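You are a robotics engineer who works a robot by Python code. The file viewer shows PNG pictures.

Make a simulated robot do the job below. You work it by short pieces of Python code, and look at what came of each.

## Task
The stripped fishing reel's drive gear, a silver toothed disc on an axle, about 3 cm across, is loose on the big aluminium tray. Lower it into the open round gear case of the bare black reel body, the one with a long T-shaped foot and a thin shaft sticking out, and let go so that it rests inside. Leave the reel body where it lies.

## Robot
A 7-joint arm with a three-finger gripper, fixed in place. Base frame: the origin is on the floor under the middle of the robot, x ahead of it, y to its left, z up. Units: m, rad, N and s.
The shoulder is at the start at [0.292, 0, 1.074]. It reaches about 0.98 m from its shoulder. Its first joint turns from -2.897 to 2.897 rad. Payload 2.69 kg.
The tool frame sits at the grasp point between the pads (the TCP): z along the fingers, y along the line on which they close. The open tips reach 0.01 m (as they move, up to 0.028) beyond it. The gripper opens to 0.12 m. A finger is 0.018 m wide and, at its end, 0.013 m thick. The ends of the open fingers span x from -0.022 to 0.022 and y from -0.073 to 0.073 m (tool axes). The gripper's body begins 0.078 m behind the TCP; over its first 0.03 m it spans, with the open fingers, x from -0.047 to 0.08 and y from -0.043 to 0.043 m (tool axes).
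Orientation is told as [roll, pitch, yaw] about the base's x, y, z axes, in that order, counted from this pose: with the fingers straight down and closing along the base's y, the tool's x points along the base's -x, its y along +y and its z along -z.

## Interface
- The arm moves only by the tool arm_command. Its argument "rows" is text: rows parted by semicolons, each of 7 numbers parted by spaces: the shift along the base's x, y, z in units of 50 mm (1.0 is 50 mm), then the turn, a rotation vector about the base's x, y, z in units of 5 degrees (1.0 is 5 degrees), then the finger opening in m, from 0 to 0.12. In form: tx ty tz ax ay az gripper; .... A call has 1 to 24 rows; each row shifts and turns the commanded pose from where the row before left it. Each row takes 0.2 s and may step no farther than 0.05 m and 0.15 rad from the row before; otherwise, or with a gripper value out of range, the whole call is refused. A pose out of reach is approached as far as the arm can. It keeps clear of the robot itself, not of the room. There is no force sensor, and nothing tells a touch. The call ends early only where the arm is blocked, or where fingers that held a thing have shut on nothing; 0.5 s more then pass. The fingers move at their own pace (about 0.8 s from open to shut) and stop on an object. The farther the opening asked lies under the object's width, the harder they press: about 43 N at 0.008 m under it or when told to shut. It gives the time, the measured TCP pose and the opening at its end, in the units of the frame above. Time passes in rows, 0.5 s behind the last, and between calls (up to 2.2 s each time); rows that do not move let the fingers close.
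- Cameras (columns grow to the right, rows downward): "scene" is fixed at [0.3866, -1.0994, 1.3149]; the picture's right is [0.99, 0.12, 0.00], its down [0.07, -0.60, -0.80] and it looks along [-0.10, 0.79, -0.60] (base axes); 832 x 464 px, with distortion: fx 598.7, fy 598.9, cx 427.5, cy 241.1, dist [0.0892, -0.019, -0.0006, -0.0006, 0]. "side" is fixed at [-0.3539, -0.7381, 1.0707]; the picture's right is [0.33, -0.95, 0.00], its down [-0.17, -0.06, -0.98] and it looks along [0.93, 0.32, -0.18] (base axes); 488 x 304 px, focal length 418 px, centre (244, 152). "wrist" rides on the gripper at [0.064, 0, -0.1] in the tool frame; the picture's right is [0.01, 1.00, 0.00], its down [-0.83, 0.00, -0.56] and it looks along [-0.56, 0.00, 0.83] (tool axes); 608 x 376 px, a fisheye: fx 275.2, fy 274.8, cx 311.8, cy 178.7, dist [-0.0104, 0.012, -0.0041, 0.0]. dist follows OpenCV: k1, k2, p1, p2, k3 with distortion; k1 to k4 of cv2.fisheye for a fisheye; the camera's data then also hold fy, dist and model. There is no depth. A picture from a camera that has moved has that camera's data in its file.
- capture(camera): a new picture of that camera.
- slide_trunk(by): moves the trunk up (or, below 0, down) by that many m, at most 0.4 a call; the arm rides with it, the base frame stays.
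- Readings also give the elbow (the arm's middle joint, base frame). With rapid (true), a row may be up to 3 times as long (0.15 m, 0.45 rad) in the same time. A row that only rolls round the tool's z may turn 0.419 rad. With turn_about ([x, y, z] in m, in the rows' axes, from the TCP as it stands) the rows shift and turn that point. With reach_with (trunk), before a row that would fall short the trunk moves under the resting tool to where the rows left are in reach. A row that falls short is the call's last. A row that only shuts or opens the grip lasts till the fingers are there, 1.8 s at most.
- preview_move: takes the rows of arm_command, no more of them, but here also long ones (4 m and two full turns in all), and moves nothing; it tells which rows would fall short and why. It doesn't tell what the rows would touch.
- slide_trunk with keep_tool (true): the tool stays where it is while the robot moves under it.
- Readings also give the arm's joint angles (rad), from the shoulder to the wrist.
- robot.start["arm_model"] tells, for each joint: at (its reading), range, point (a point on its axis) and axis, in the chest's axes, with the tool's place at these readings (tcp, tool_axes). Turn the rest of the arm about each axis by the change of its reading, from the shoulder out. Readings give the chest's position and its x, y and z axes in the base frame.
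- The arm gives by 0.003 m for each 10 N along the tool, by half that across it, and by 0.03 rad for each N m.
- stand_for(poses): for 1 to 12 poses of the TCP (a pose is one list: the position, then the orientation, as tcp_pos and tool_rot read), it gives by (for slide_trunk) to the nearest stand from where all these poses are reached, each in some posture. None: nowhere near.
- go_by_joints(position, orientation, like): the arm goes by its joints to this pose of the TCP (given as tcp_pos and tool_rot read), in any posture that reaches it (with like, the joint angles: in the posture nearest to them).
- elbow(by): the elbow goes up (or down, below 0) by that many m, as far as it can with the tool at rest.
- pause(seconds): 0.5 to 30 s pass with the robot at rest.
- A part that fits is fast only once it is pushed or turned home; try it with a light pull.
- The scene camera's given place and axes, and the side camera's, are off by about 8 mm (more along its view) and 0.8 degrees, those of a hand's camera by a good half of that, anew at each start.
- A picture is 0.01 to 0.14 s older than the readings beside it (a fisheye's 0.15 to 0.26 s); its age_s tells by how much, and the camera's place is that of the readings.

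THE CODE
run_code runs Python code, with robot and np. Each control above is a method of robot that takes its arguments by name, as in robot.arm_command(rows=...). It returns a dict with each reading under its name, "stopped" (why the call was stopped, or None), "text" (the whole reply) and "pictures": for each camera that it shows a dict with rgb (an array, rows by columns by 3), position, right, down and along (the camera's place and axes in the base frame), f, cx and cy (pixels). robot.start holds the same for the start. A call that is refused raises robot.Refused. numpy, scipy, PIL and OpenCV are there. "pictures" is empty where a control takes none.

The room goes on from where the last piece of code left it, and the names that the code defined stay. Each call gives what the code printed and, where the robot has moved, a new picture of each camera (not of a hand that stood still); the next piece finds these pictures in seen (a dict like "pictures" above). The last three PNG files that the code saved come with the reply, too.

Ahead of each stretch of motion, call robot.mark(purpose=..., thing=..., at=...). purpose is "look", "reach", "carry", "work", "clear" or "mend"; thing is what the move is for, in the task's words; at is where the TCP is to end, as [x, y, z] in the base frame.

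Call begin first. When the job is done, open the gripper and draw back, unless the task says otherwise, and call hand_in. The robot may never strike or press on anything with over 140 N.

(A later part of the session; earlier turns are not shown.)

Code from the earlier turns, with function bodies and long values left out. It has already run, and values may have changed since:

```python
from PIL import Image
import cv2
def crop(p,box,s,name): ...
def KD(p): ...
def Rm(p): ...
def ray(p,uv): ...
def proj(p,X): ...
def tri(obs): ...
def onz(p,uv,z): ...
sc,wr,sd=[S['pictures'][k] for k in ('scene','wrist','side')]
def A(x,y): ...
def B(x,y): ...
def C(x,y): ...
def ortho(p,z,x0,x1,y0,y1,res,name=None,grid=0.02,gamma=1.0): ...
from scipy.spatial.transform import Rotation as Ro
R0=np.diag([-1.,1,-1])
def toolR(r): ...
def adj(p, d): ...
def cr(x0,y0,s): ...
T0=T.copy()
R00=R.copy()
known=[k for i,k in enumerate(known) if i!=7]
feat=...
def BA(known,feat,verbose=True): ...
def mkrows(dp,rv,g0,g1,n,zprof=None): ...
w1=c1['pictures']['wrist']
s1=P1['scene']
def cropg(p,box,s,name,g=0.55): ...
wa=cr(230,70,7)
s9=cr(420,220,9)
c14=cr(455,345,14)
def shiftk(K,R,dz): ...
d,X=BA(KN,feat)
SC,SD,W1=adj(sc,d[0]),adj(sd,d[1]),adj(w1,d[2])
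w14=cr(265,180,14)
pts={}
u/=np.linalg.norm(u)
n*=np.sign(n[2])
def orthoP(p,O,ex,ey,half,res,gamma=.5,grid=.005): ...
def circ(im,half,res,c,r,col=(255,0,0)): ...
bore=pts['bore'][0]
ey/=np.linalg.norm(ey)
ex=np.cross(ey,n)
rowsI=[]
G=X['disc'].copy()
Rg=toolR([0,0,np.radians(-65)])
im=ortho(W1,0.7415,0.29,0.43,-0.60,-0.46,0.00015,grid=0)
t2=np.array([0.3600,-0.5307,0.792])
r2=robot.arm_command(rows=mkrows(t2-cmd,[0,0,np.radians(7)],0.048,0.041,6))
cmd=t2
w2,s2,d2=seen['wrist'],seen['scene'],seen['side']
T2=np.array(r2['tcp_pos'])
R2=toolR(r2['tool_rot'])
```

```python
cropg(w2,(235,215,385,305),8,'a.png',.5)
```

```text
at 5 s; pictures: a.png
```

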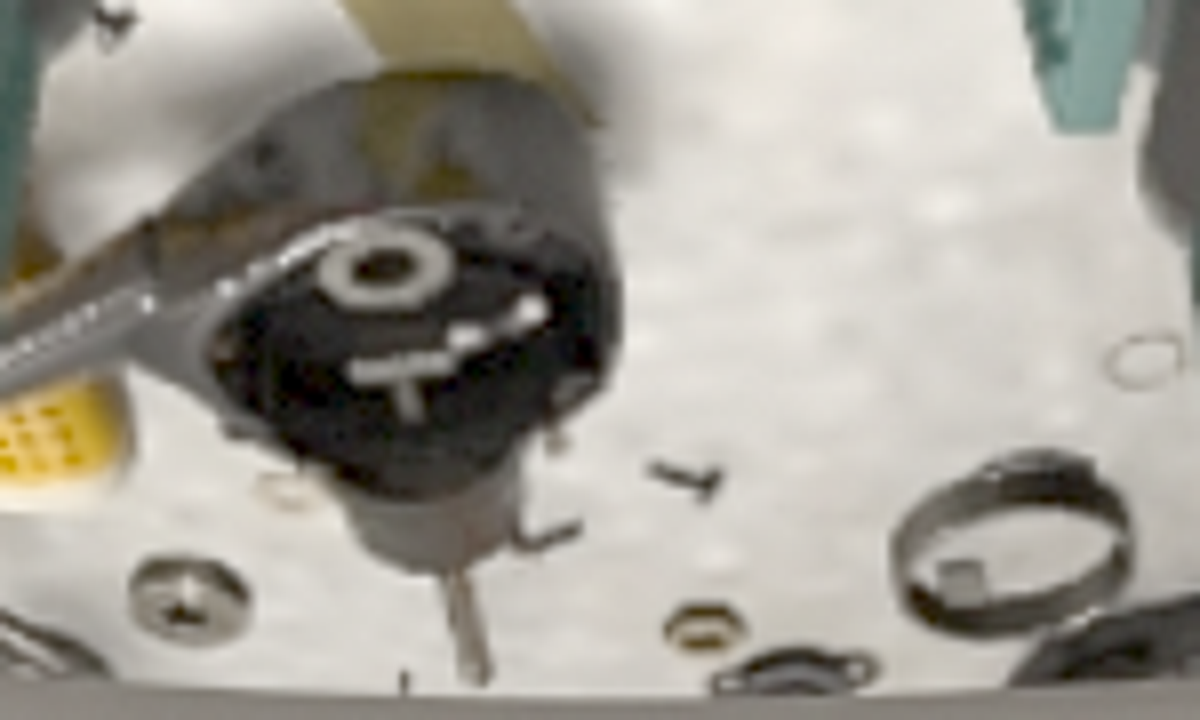

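```python
Rct=Rm(wr)@R00            # camera axes in tool frame
pct=R00.T@(wr['position']-T0)
def tcp_of(p):
    Rt=Rm(p).T@Rct; return p['position']-Rt@pct,Rt
def rpy(Rt): return Ro.from_matrix(Rt@R0.T).as_euler('xyz')
T1,R1=tcp_of(w1);T2,R2=tcp_of(w2);print(pct,T1,rpy(R1),T2,rpy(R2))
w8=cr(255,85,8);s13=cr(425,265,13);d16=cr(240,200,16);wc=cr(235,215,8)
feat['disc']=feat['disc'][:4]+[('wr',w2,w8(480,381))]
feat['gtop']=feat['gtop'][:3]+[('wr',w2,w8(481,445))]
feat['grease']=feat['grease'][:4]+[('wr',w2,w8(331,795))]
feat['bore']=[('sc',sc,c14(406,420)),('wr',w1,w14(436,443)),('wr',w2,wc(385,266))]
feat['nut']=feat['nut'][:2]+[('wr',w2,wc(705,630))]
feat['bearing']=feat['bearing'][:3]+[('wr',w2,wc(190,610))]
feat['shaft']=feat['shaft'][:3]+[('wr',w2,wc(477,683))]
feat['bossA']=[('sc',sc,c14(455,162)),('wr',w1,w14(605,332)),('wr',w2,wc(503,228))]
feat['bossB']=[('sc',sc,c14(682,408)),('wr',w1,w14(728,615)),('wr',w2,wc(572,387))]
feat['sp1']=[('wr',w1,wa(767,125)),('wr',w2,w8(769,228))]
feat['sp2']=[('wr',w1,wa(671,27)),('wr',w2,w8(654,78))]
feat['sp3']=[('wr',w1,wa(519,52)),('wr',w2,w8(435,91))]
feat['circlip']=[('sc',sc,A(1010,585)),('wr',w2,wc(1146,360))]
def mkknown(e0,e1,e2):
    h1,h2=.0247,.0205
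    K=shiftk(known,R00,e0-0.01)
    K+=[('sc',s1,T1+R1@(-0.0215,h1,e1),s9(660,582)),('sc',s1,T1+R1@(-0.004,h1,e1),s9(611,503)),('sc',s1,T1+R1@(0.004,h1,e1),s9(587,465)),('sc',s1,T1+R1@(0.0215,h1,e1),s9(540,392)),
('wr',w1,T1+R1@(0.0215,h1,e1),wa(948,213)),('wr',w1,T1+R1@(0.004,h1,e1),wa(928,440)),('wr',w1,T1+R1@(-0.004,h1,e1),wa(918,540)),('wr',w1,T1+R1@(-0.0215,h1,e1),wa(897,735)),('wr',w1,T1+R1@(0.0087,-h1,e1),wa(252,378)),('wr',w1,T1+R1@(-0.0087,-h1,e1),wa(266,590))]
    K+=[('sc',s2,T2+R2@(-0.0215,h2,e2),s13(793,618)),('sc',s2,T2+R2@(0.004,h2,e2),s13(675,445)),('sc',s2,T2+R2@(0.0215,h2,e2),s13(590,342)),
    ('sd',d2,T2+R2@(0.0215,h2,e2),d16(172,526)),('sd',d2,T2+R2@(0.004,h2,e2),d16(318,511)),
    ('wr',w2,T2+R2@(0.0215,h2,e2),w8(814,122)),('wr',w2,T2+R2@(0.004,h2,e2),w8(797,382)),('wr',w2,T2+R2@(-0.004,h2,e2),w8(788,492)),('wr',w2,T2+R2@(-0.0215,h2,e2),w8(767,715)),('wr',w2,T2+R2@(0.0087,-h2,e2),w8(149,310)),('wr',w2,T2+R2@(-0.0087,-h2,e2),w8(163,550))]
    return K
KN=mkknown(0.0095,0.0274,0.0277)
d,X=BA(KN,feat)
SC,SD,W1,W2=adj(sc,d[0]),adj(sd,d[1]),adj(w1,d[2]),adj(w2,d[2])
for k in ('disc','gtop'): print(k,R2.T@(X[k]-T2))
z=X['disc'][2]
print('dia',np.linalg.norm(onz(W2,w8(267,385),z)-onz(W2,w8(694,385),z)),'axle',np.linalg.norm(onz(W2,w8(432,395),z+.004)-onz(W2,w8(528,395),z+.004)))
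# overlay model on side picture
def overlay(p,box,s,curves,g=.7):
    a=(255*(np.asarray(p['rgb'])/255.)**g).astype(np.uint8)
    im=Image.fromarray(a).crop(box);im=np.array(im.resize((int(im.width*s),int(im.height*s)),Image.BICUBIC))
    for P,col in curves:
        uv=(proj(p,P)+.5-np.array(box[:2]))*s
        cv2.polylines(im,[np.int32(np.round(uv*16))],False,col,1,cv2.LINE_AA,4)
    return im
def ring(c,nn,r):
    nn=np.array(nn,float);nn/=np.linalg.norm(nn);a=np.cross(nn,[0,1,0]);a/=np.linalg.norm(a);b=np.cross(nn,a);t=np.linspace(0,2*np.pi,60)
    return c+r*(np.outer(np.cos(t),a)+np.outer(np.sin(t),b))
G=X['disc'];Z=np.array([0,0,1.])
cv=[(ring(G,Z,.015),(255,0,0)),(ring(G-.003*Z,Z,.015),(0,255,0)),(ring(G+.012*Z,Z,.0033),(0,255,255)),(ring(G-.016*Z,Z,.0033),(0,255,255))]
Image.fromarray(overlay(SD,(250,225,285,255),28,cv)).save('a.png')
Image.fromarray(overlay(W2,(280,100,350,170),14,cv,1)).save('b.png')
```

```text
[ 0.0642 -0.0001 -0.0999] [ 0.3623 -0.5303  0.8419] [-0.0027  0.0062 -1.1322] [ 0.3586 -0.5299  0.7936] [-0.0007  0.0026 -1.0119]
[[ 0.0054  0.0069  0.0123 -0.0071 -0.0103  0.0025]
 [-0.0048  0.0026  0.0131 -0.0169  0.0049  0.0152]
 [-0.0017  0.0045 -0.0003  0.0075  0.0004  0.0001]]
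[('sc', [0.5, -0.1]), ('sc', [0.3, -0.1]), ('sc', [0.4, -0.2]), ('sc', [-0.1, -0.1]), ('sc', [0.7, 0.7]), ('sd', [0.5, -0.0]), ('sd', [-0.4, -0.2]), ('wr', [-0.8, 0.7]), ('wr', [-0.3, -0.2]), ('wr', [0.0, 0.2]), ('wr', [0.0, -0.2]), ('wr', [1.0, -0.0]), ('wr', [1.1, 0.5]), ('sc', [-0.6, -0.2]), ('sc', [-0.6, -0.4]), ('sc', [-0.3, -0.2]), ('sc', [-0.2, -0.6]), ('wr', [-0.2, 0.6]), ('wr', [-0.2, 0.2]), ('wr', [-0.1, -0.4]), ('wr', [-0.1, -0.6]), ('wr', [0.5, -0.0]), ('wr', [0.7, -0.4]), ('sc', [-0.4, -0.9]), ('sc', [-0.8, -0.1]), ('sc', [-0.5, -0.4]), ('sd', [1.1, -0.4]), ('sd', [0.9, -0.4]), ('wr', [0.0, 0.3]), ('wr', [-0.3, -0.2]), ('wr', [-0.3, -0.2]), ('wr', [-0.2, -0.3]), ('wr', [1.0, -0.1]), ('wr', [1.1, -0.1])]
disc [ 0.3594 -0.5305  0.7558] [0.0003 0.0003 0.0007] [[-0.1, -0.0], [0.5, 0.0], [0.3, 0.1], [-0.4, -0.3], [0.2, 0.3]]
grease [ 0.369  -0.5677  0.7533] [0.0003 0.0004 0.0007] [[-0.1, -0.0], [0.1, 0.5], [-0.2, 0.7], [0.2, -0.5], [-0.3, 0.5]]
ring [ 0.4862 -0.6452  0.744 ] [0.0006 0.0007 0.0008] [[-0.3, -0.1], [0.2, 0.4], [0.6, 0.3], [0.2, -0.0]]
shaft [ 0.4422 -0.7005  0.7443] [0.0006 0.0007 0.0007] [[0.3, 0.1], [-0.2, -0.4], [0.5, -0.9], [-1.3, 0.3]]
bearing [ 0.4046 -0.7094  0.7427] [0.0006 0.0007 0.0007] [[0.5, 0.0], [-0.1, -0.0], [0.6, -0.7], [-1.9, 0.4]]
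sdtip [ 0.2845 -0.572   0.7511] [0.0006 0.0007 0.0008] [[0.2, 0.4], [-0.4, -0.2], [-1.0, -0.3]]
bore [ 0.3912 -0.6273  0.7511] [0.0004 0.0006 0.0007] [[0.2, 0.1], [0.6, -1.0], [-0.8, 0.6]]
nut [ 0.4639 -0.6792  0.7402] [0.0006 0.0007 0.0008] [[0.1, 0.0], [0.7, -0.9], [-0.9, 0.6]]
washer [ 0.4057 -0.683   0.7396] [0.0005 0.0007 0.0008] [[-0.1, 0.0], [0.1, 0.0]]
tape [ 0.3509 -0.5943  0.7397] [0.0004 0.0005 0.0008] [[0.1, -0.0], [-0.1, -0.0]]
gtop [ 0.3591 -0.5301  0.7676] [0.0003 0.0003 0.0007] [[-0.1, 0.2], [-0.3, -0.4], [-0.4, 0.2], [0.3, 0.5]]
bossA [ 0.3938 -0.6073  0.7606] [0.0004 0.0006 0.0007] [[0.2, 0.1], [0.1, -1.4], [-0.3, 0.8]]
bossB [ 0.4132 -0.6279  0.7565] [0.0005 0.0006 0.0007] [[-0.2, 0.2], [1.1, -1.2], [-0.7, 0.9]]
sp1 [ 0.3771 -0.5154  0.7312] [0.0013 0.001  0.0044] [[-0.2, 0.2], [0.2, -0.1]]
sp2 [ 0.3621 -0.5098  0.7327] [0.0011 0.001  0.0052] [[-0.3, 0.3], [0.3, -0.2]]
sp3 [ 0.348  -0.5186  0.7378] [0.0007 0.0013 0.0056] [[-0.3, 0.2], [0.2, -0.2]]
circlip [ 0.478  -0.6088  0.7383] [0.0006 0.0006 0.0008] [[-0.1, 0.1], [0.1, 0.0]]
disc [-0.001   0.0004  0.0379]
gtop [-0.0004  0.0003  0.026 ]
dia 0.029725175482269422 axle 0.0064892034767541395
at 5 s; pictures: a.png, b.png
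```

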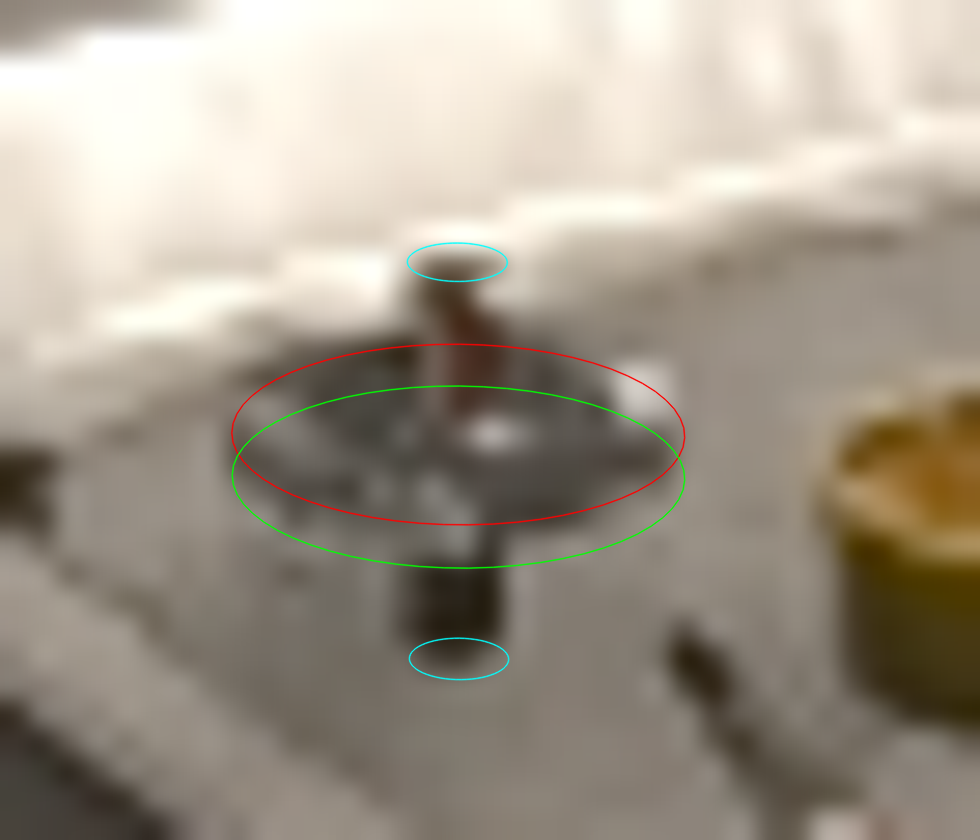

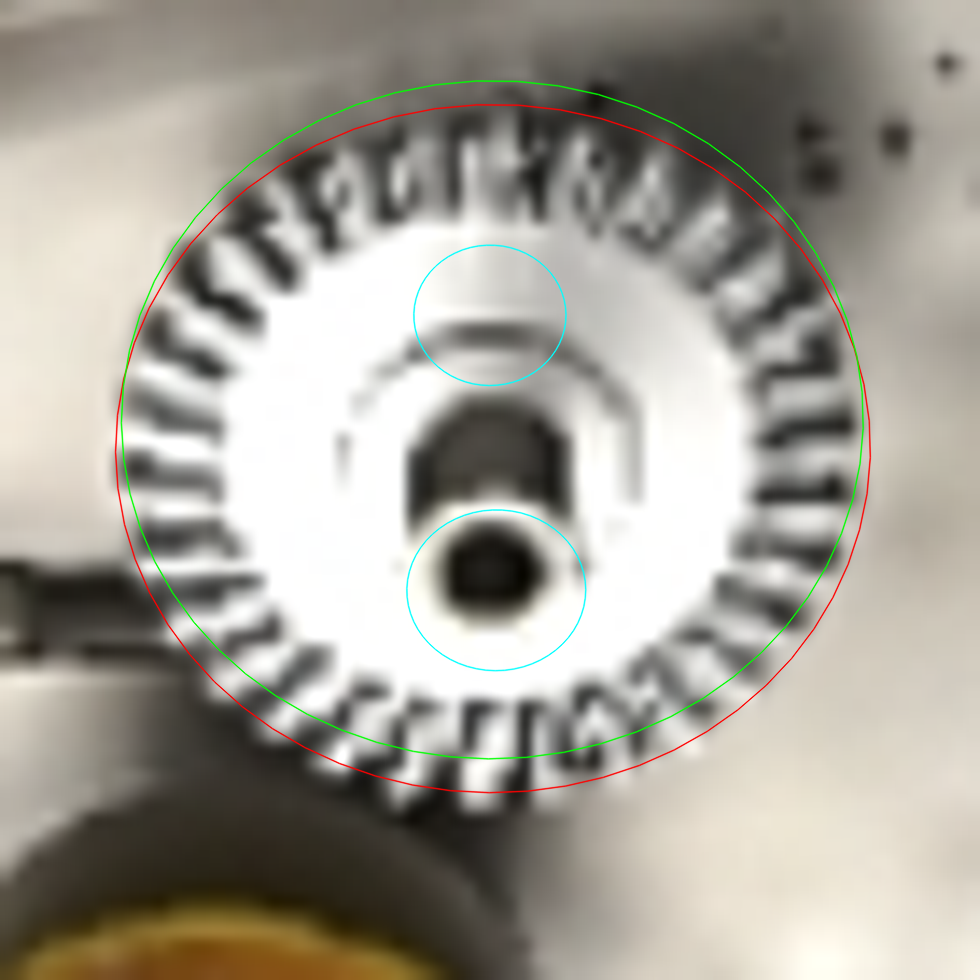

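```python
dp=R2@np.array([-0.0006,0.0001,0]);dp[2]=-0.0128
r3=robot.arm_command(rows=mkrows(dp,[0,0,0],0.041,0.036,3));cmd=cmd+dp
print(r3['text'])
```

```text
time_s: 6.2
tcp_pos: [0.3587, -0.5325, 0.7813]
tool_rot: [-0.001, 0.005, -1.01]
opening: 0.0358
joint angles: [1.34, 0.876, -0.143, 1.733, 0.208, 0.552, -0.6]
elbow: [0.3556, -0.317, 1.2971]
joints allow a turn about the tool's z of: [4.363, -3.316]
trunk travel left (down, up): [-0.371, 0.215]
chest position: [0.2921, -0.0018, 1.0726]
chest axes: [[1.0, 0.0, -0.0007], [0.0, 1.0, 0.001], [0.0007, -0.001, 1.0]]
at 6 s; pictures: scene, wrist, side
```

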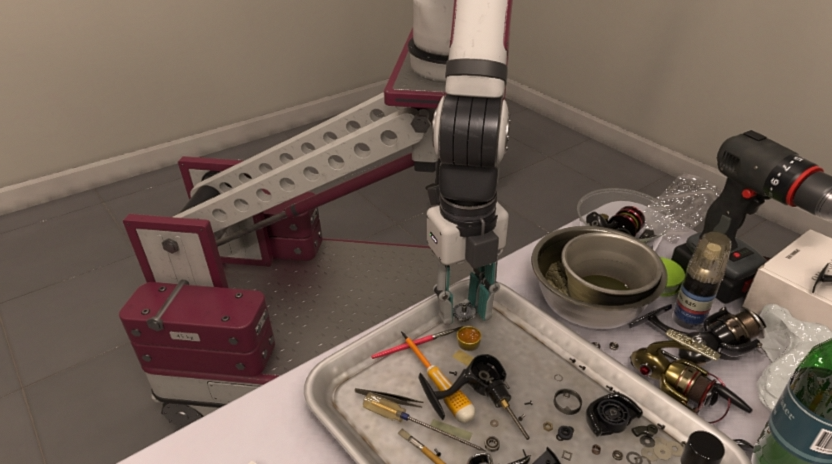

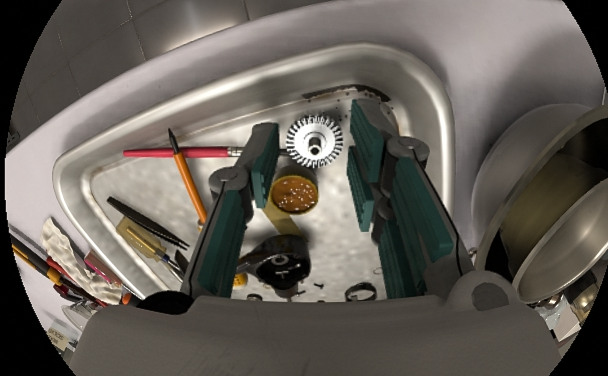

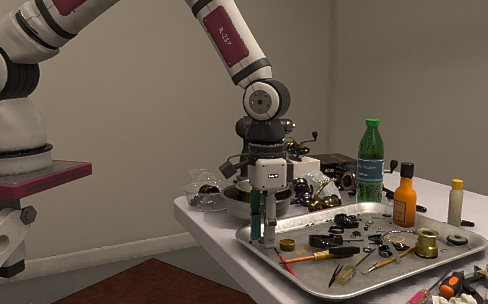

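```python
w3,s3,d3=seen['wrist'],seen['scene'],seen['side']
T3,R3=tcp_of(w3);print(cmd,T3,rpy(R3),R3.T@(X['disc']-T3))
crop(w3,(255,85,385,210),8,'a.png')
crop(s3,(425,265,505,335),13,'b.png')
cropg(d3,(240,200,300,260),16,'c.png',.7)
```

```text
[ 0.3604 -0.5312  0.7792] [ 0.3587 -0.5319  0.7811] [-0.0012  0.0064 -1.0119] [0.0007 0.0014 0.0253]
at 6 s; pictures: a.png, b.png, c.png
```

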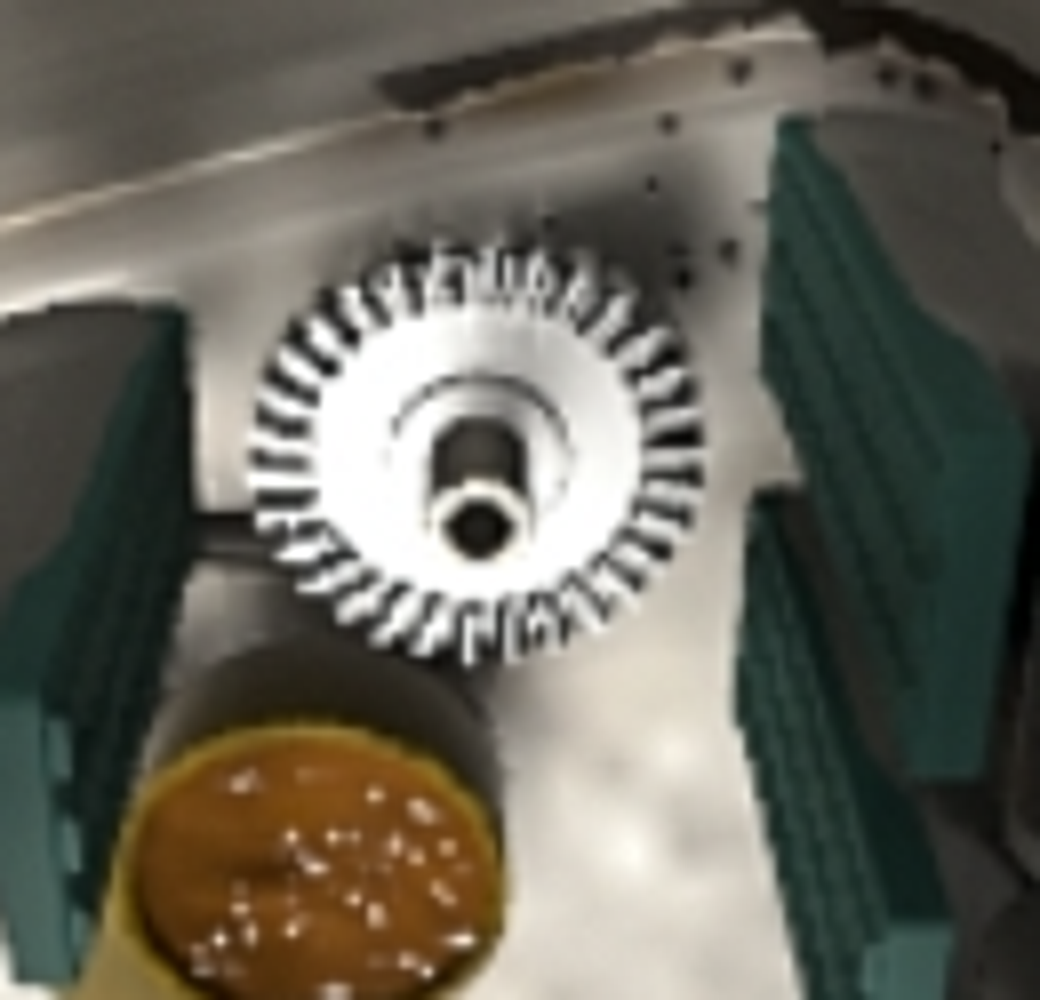

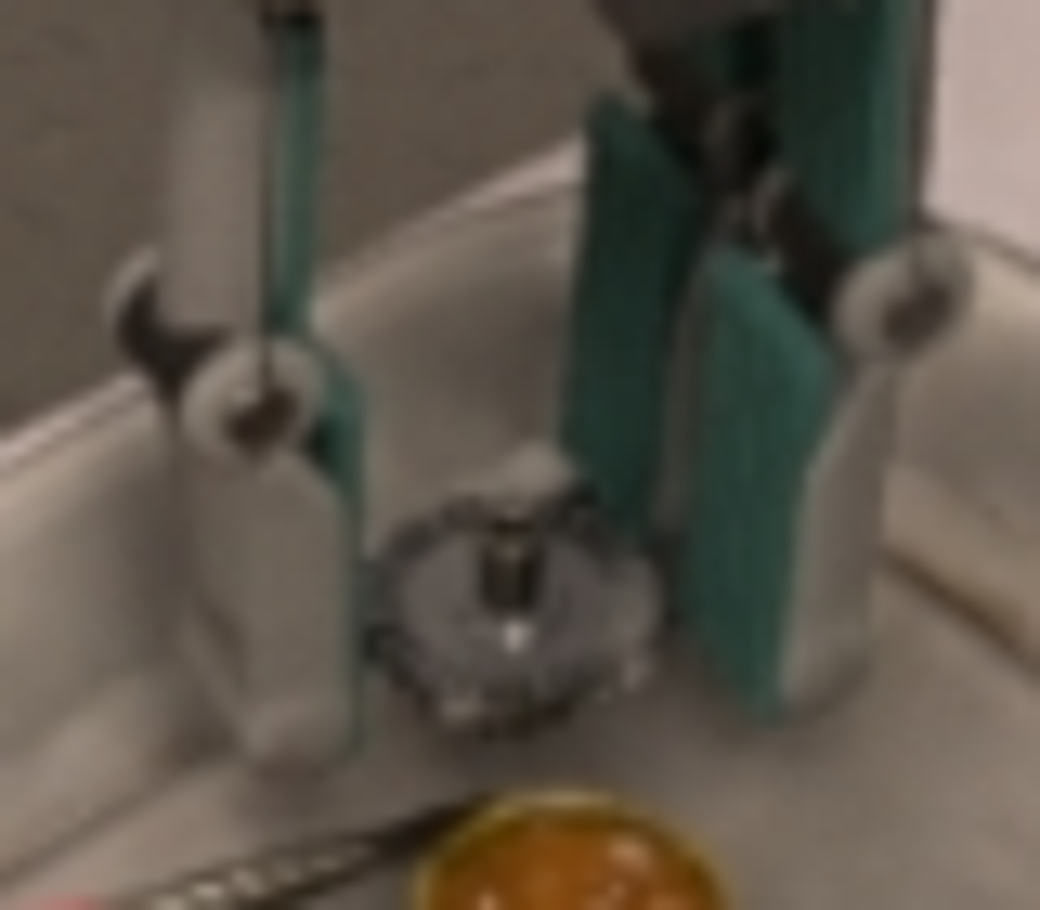

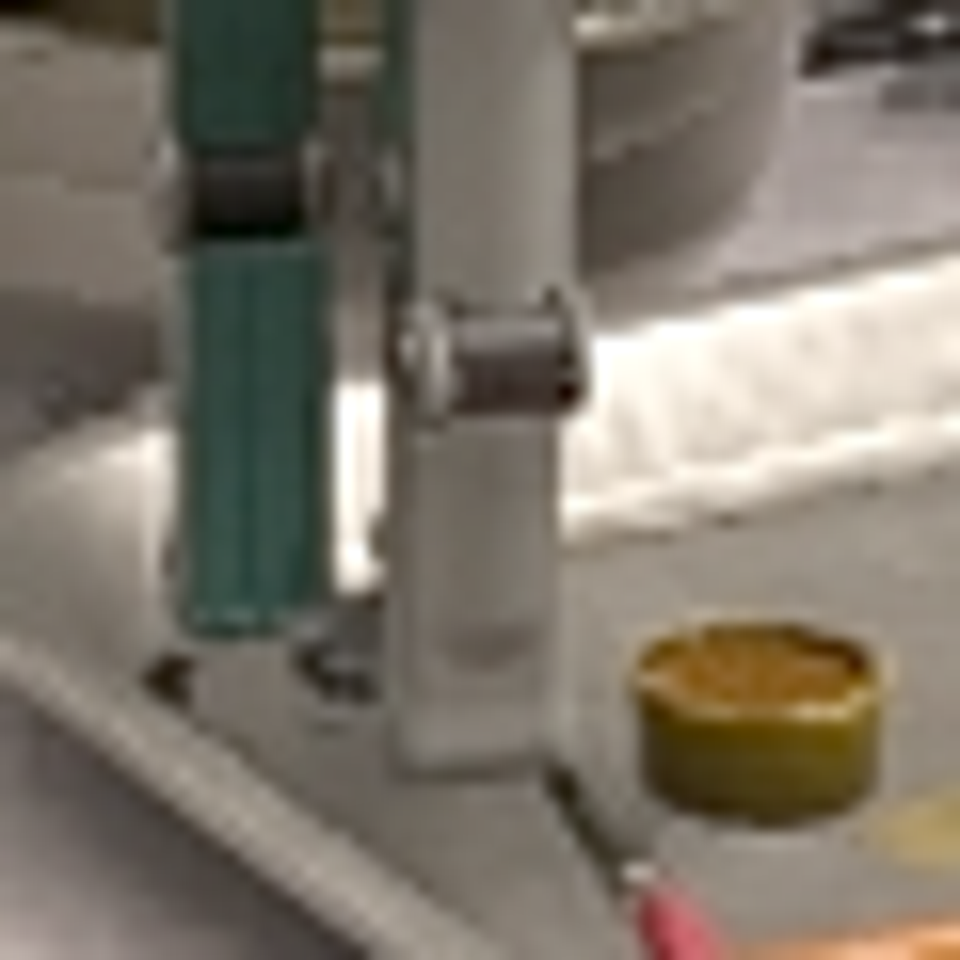

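```python
def toolcam(p):
    Tt,Rt=tcp_of(p);q=adj(p,d[2]);q=dict(q)
    q['position']=Rt.T@(q['position']-Tt)
    for k in ('right','down','along'): q[k]=Rt.T@q[k]
    return q
WT=toolcam(w3)
for z in (.023,.024,.025,.026):
    l=onz(WT,w8(247,456),z);r=onz(WT,w8(708,452),z);print(z,np.linalg.norm(l-r),(l+r)/2,onz(WT,w8(478,525),z-.0118))
print(onz(WT,w8(758,380),.0278),onz(WT,w8(749,492),.0278),onz(WT,w8(187,310),.0278),onz(WT,w8(198,552),.0278))
for P,uv in [((-0.0215,.0179,.0278),s13(762,722))]: print(proj(SC,T3+R3@P)[0]-uv)
for P,uv in [((0.0215,.0179,.0278),d16(183,641)),((0,-.0305,.0275),d16(478,773))]: print(proj(SD,T3+R3@P)[0]-uv)
```

```text
0.023 0.02917180420007033 [ 0.0007 -0.0001  0.023 ] [ 0.0017 -0.0001  0.0112]
0.024 0.029403988780100112 [ 0.0002 -0.      0.024 ] [ 0.0012 -0.0001  0.0122]
0.025 0.029636173360129893 [-0.0002 -0.      0.025 ] [ 0.0006 -0.0001  0.0132]
0.026 0.029868357940159674 [-0.0007 -0.      0.026 ] [ 0.0001 -0.0001  0.0142]
[0.0039 0.0181 0.0278] [-0.0042  0.0181  0.0278] [ 0.0086 -0.0186  0.0278] [-0.009  -0.0187  0.0278]
[-0.3313 -0.0958]
[ 1.8132 -0.6622]
[1.8419 0.0876]
at 6 s; pictures: none, as the robot has not moved
```

```python
r4=robot.arm_command(rows='0 0 0 0 0 0 0.031; 0 0 0 0 0 0 0.025')
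print(r4['text'])
```

```text
time_s: 7.3
tcp_pos: [0.3587, -0.532, 0.7818]
tool_rot: [-0.002, 0.0, -1.008]
opening: 0.0288
joint angles: [1.339, 0.873, -0.143, 1.742, 0.208, 0.541, -0.6]
elbow: [0.3618, -0.313, 1.2984]
joints allow a turn about the tool's z of: [4.363, -3.316]
trunk travel left (down, up): [-0.371, 0.215]
chest position: [0.292, -0.0017, 1.0726]
chest axes: [[1.0, 0.0, -0.0007], [0.0, 1.0, 0.0009], [0.0007, -0.0009, 1.0]]
at 7 s; pictures: scene, wrist, side
```

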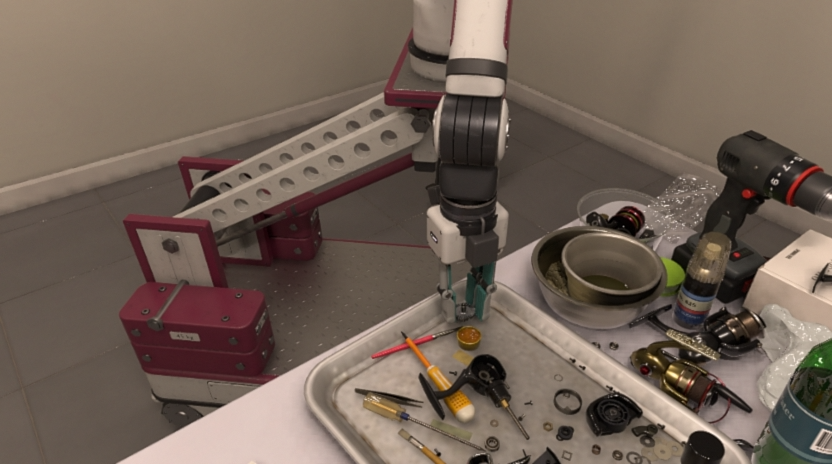

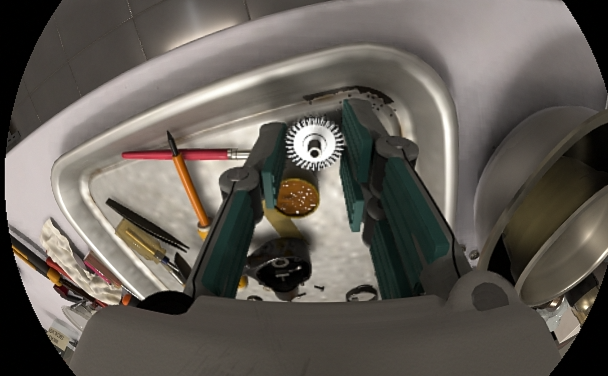

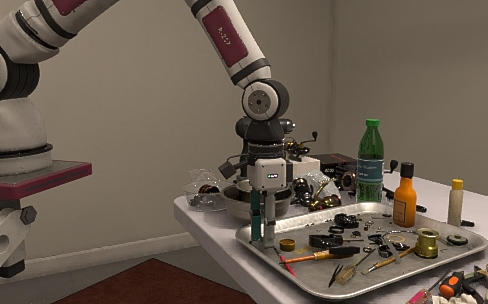

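```python
w4,s4,d4=seen['wrist'],seen['scene'],seen['side']
T4,R4=tcp_of(w4);print(T4,rpy(R4))
crop(w4,(255,85,385,210),8,'a.png')
crop(s4,(425,265,505,335),13,'b.png')
cropg(d4,(240,200,300,260),16,'c.png',.7)
```

```text
[ 0.3588 -0.5315  0.7813] [-0.0045  0.0004 -1.0105]
at 7 s; pictures: a.png, b.png, c.png
```

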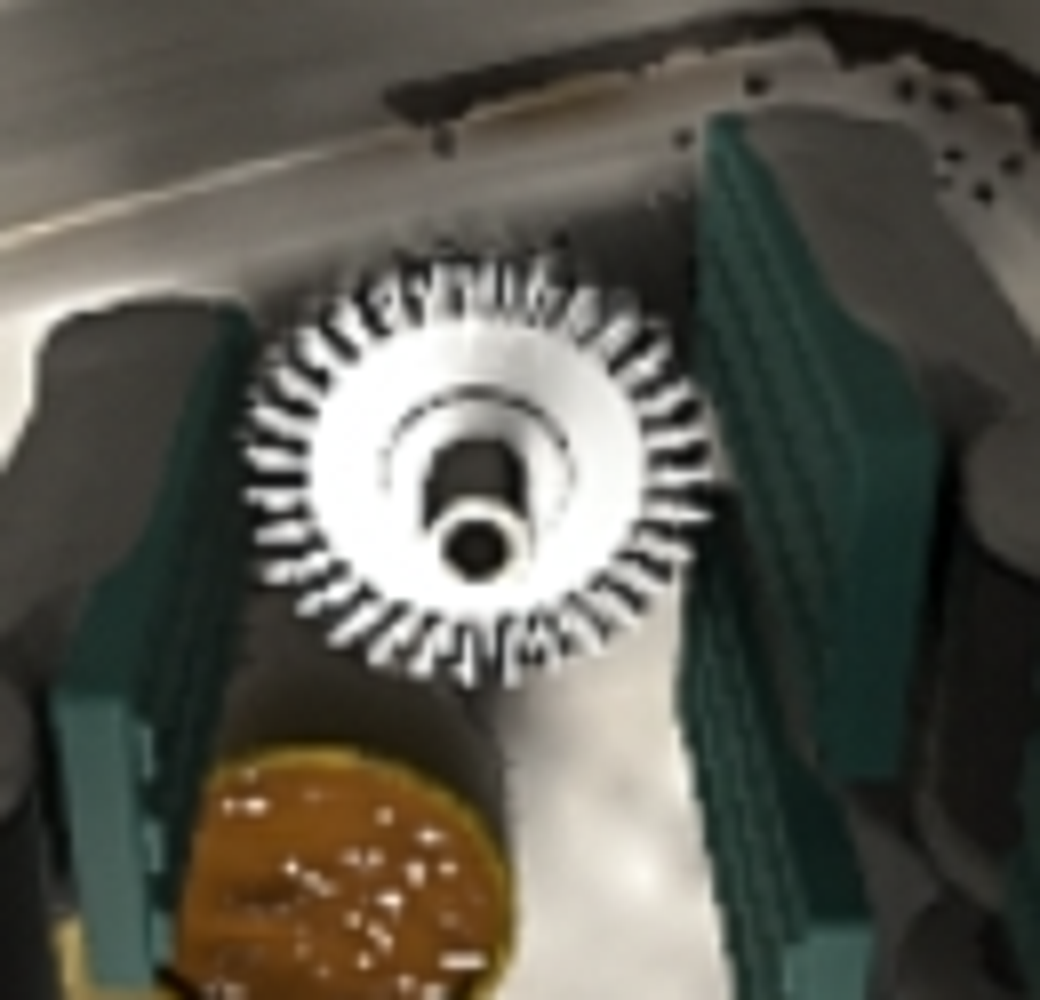

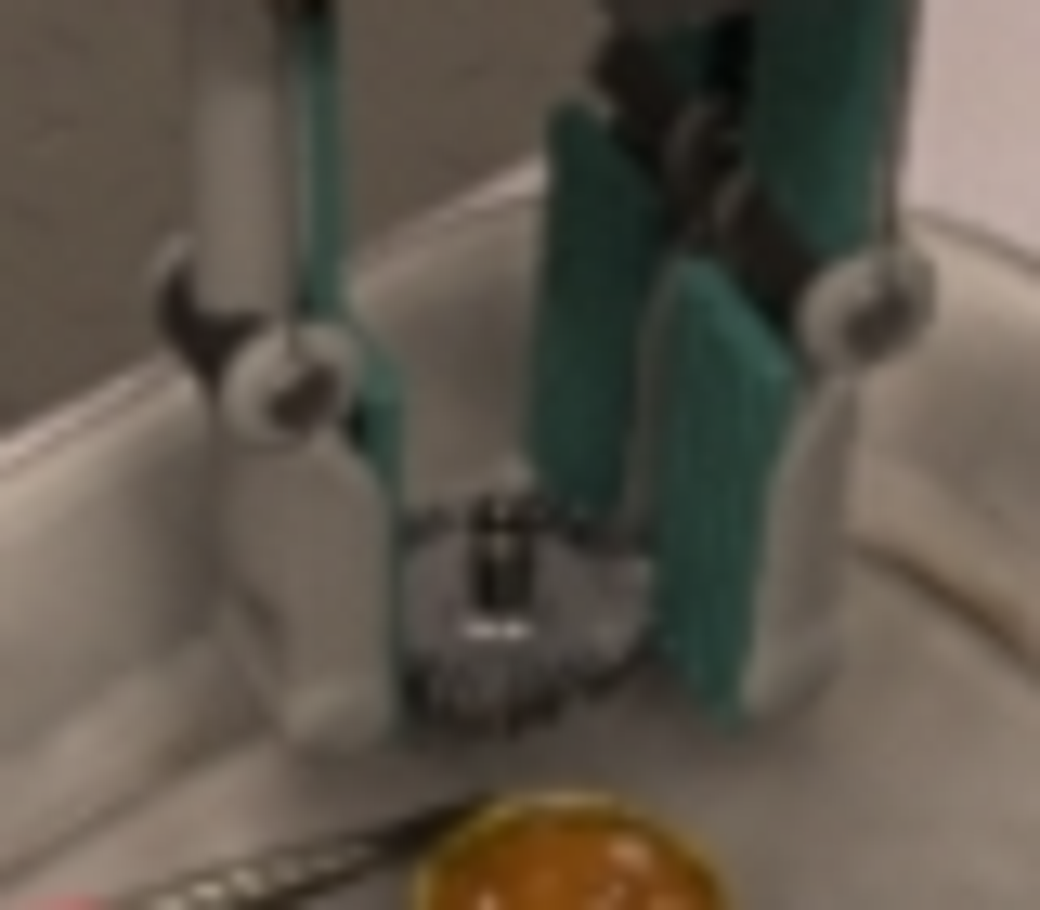

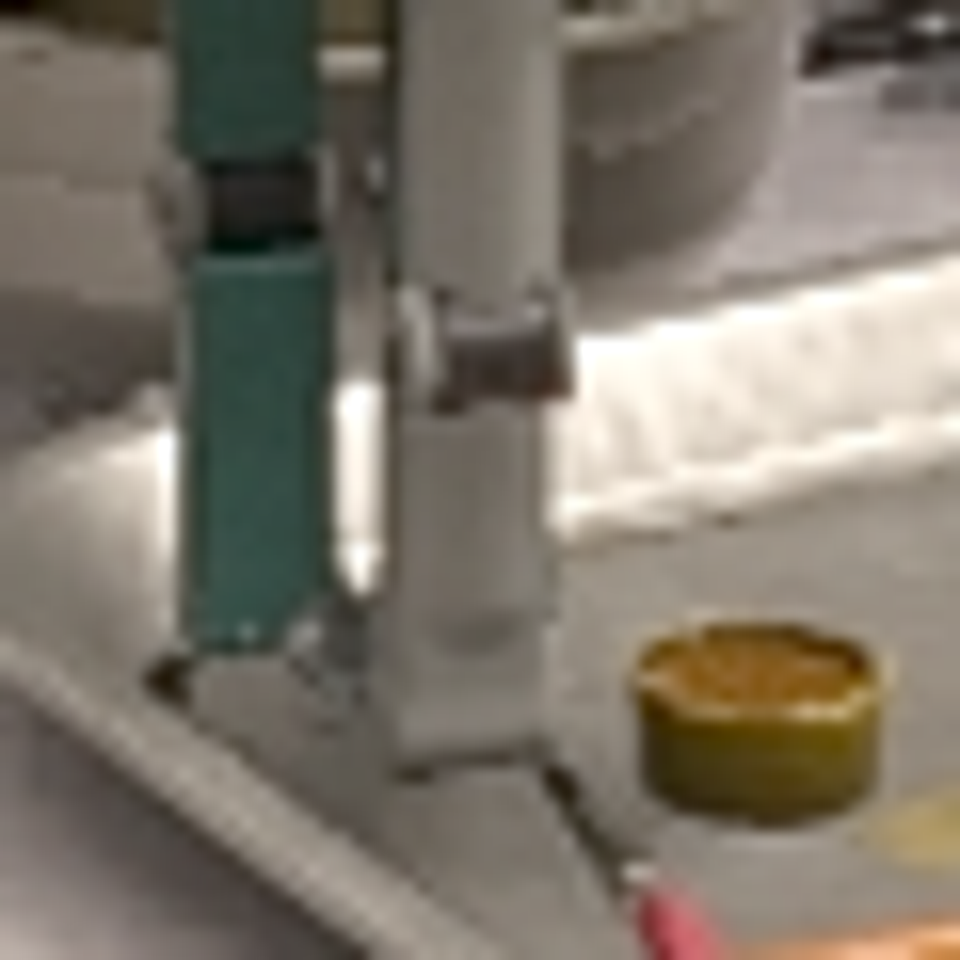

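```python
Rcmd=toolR([0,0,np.radians(-58)])
def alignR(nn,yaw):
    nn=np.array(nn,float);nn/=np.linalg.norm(nn);ax=np.cross([0,0,1.],nn);a=np.arcsin(np.linalg.norm(ax))
    return Ro.from_rotvec(ax/np.linalg.norm(ax)*a).as_matrix()@toolR([0,0,yaw])
nn=np.array([0.18,-0.015,0.983]);nn/=np.linalg.norm(nn)
Rp=alignR(nn,np.radians(-55))
rv=Ro.from_matrix(Rp@Rcmd.T).as_rotvec()
t5=X['bore']+nn*0.093
def ss(t): t=np.clip(t,0,1);return t*t*(3-2*t)
N=10;t=np.linspace(0,1,N+1);dp=t5-cmd
sx=ss((t-.2)/.8);sz=ss(t/.7)
P=np.c_[sx*dp[0],sx*dp[1],sz*dp[2]]
rows='; '.join(' '.join('%.5f'%v for v in (*((P[i+1]-P[i])/.05),*(np.degrees(rv*(sx[i+1]-sx[i]))/5),0.025)) for i in range(N))
pv=robot.preview_move(rows=rows)['text'];print(pv)
if 'every row' in pv:
    robot.mark(purpose='carry',thing='drive gear',at=list(map(float,X['bore']+nn*0.038)))
    r5=robot.arm_command(rows=rows);cmd=t5;Rcmd=Rp
    print(r5['text'])
```

```text
every row is in reach
time_s: 9.7
tcp_pos: [0.408, -0.6275, 0.8448]
tool_rot: [-0.144, 0.116, -0.971]
opening: 0.0288
joint angles: [1.169, 1.007, -0.283, 1.23, 0.077, 0.979, -0.412]
elbow: [0.4185, -0.325, 1.2509]
joints allow a turn about the tool's z of: [3.84, -3.142]
trunk travel left (down, up): [-0.371, 0.215]
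chest position: [0.2922, -0.0018, 1.0726]
chest axes: [[1.0, 0.0, -0.0008], [0.0, 1.0, 0.0011], [0.0008, -0.0011, 1.0]]
at 10 s; pictures: scene, wrist, side
```

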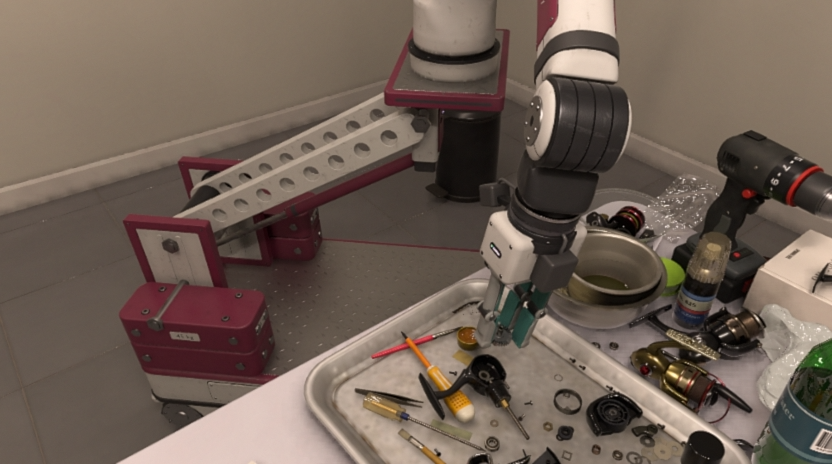

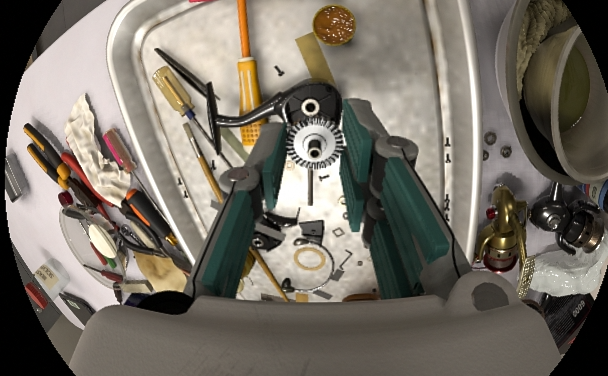

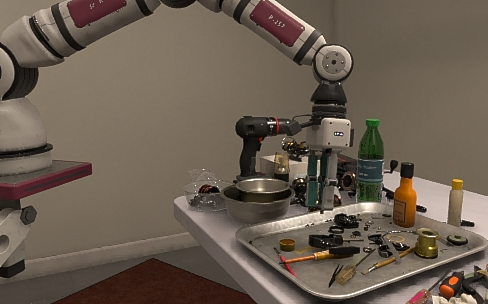

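```python
w5,s5,d5=seen['wrist'],seen['scene'],seen['side']
T5,R5=tcp_of(w5);print(cmd,T5,rpy(R5),rpy(Rcmd))
cropg(w5,(265,45,365,180),8,'a.png',.5)
crop(s5,(465,300,545,410),10,'b.png')
cropg(d5,(295,185,365,265),13,'c.png',.7)
```

```text
[ 0.408  -0.6287  0.8426] [ 0.4082 -0.6265  0.845 ] [-0.1442  0.1152 -0.9743] [-0.1403  0.1159 -0.9681]
at 10 s; pictures: a.png, b.png, c.png
```

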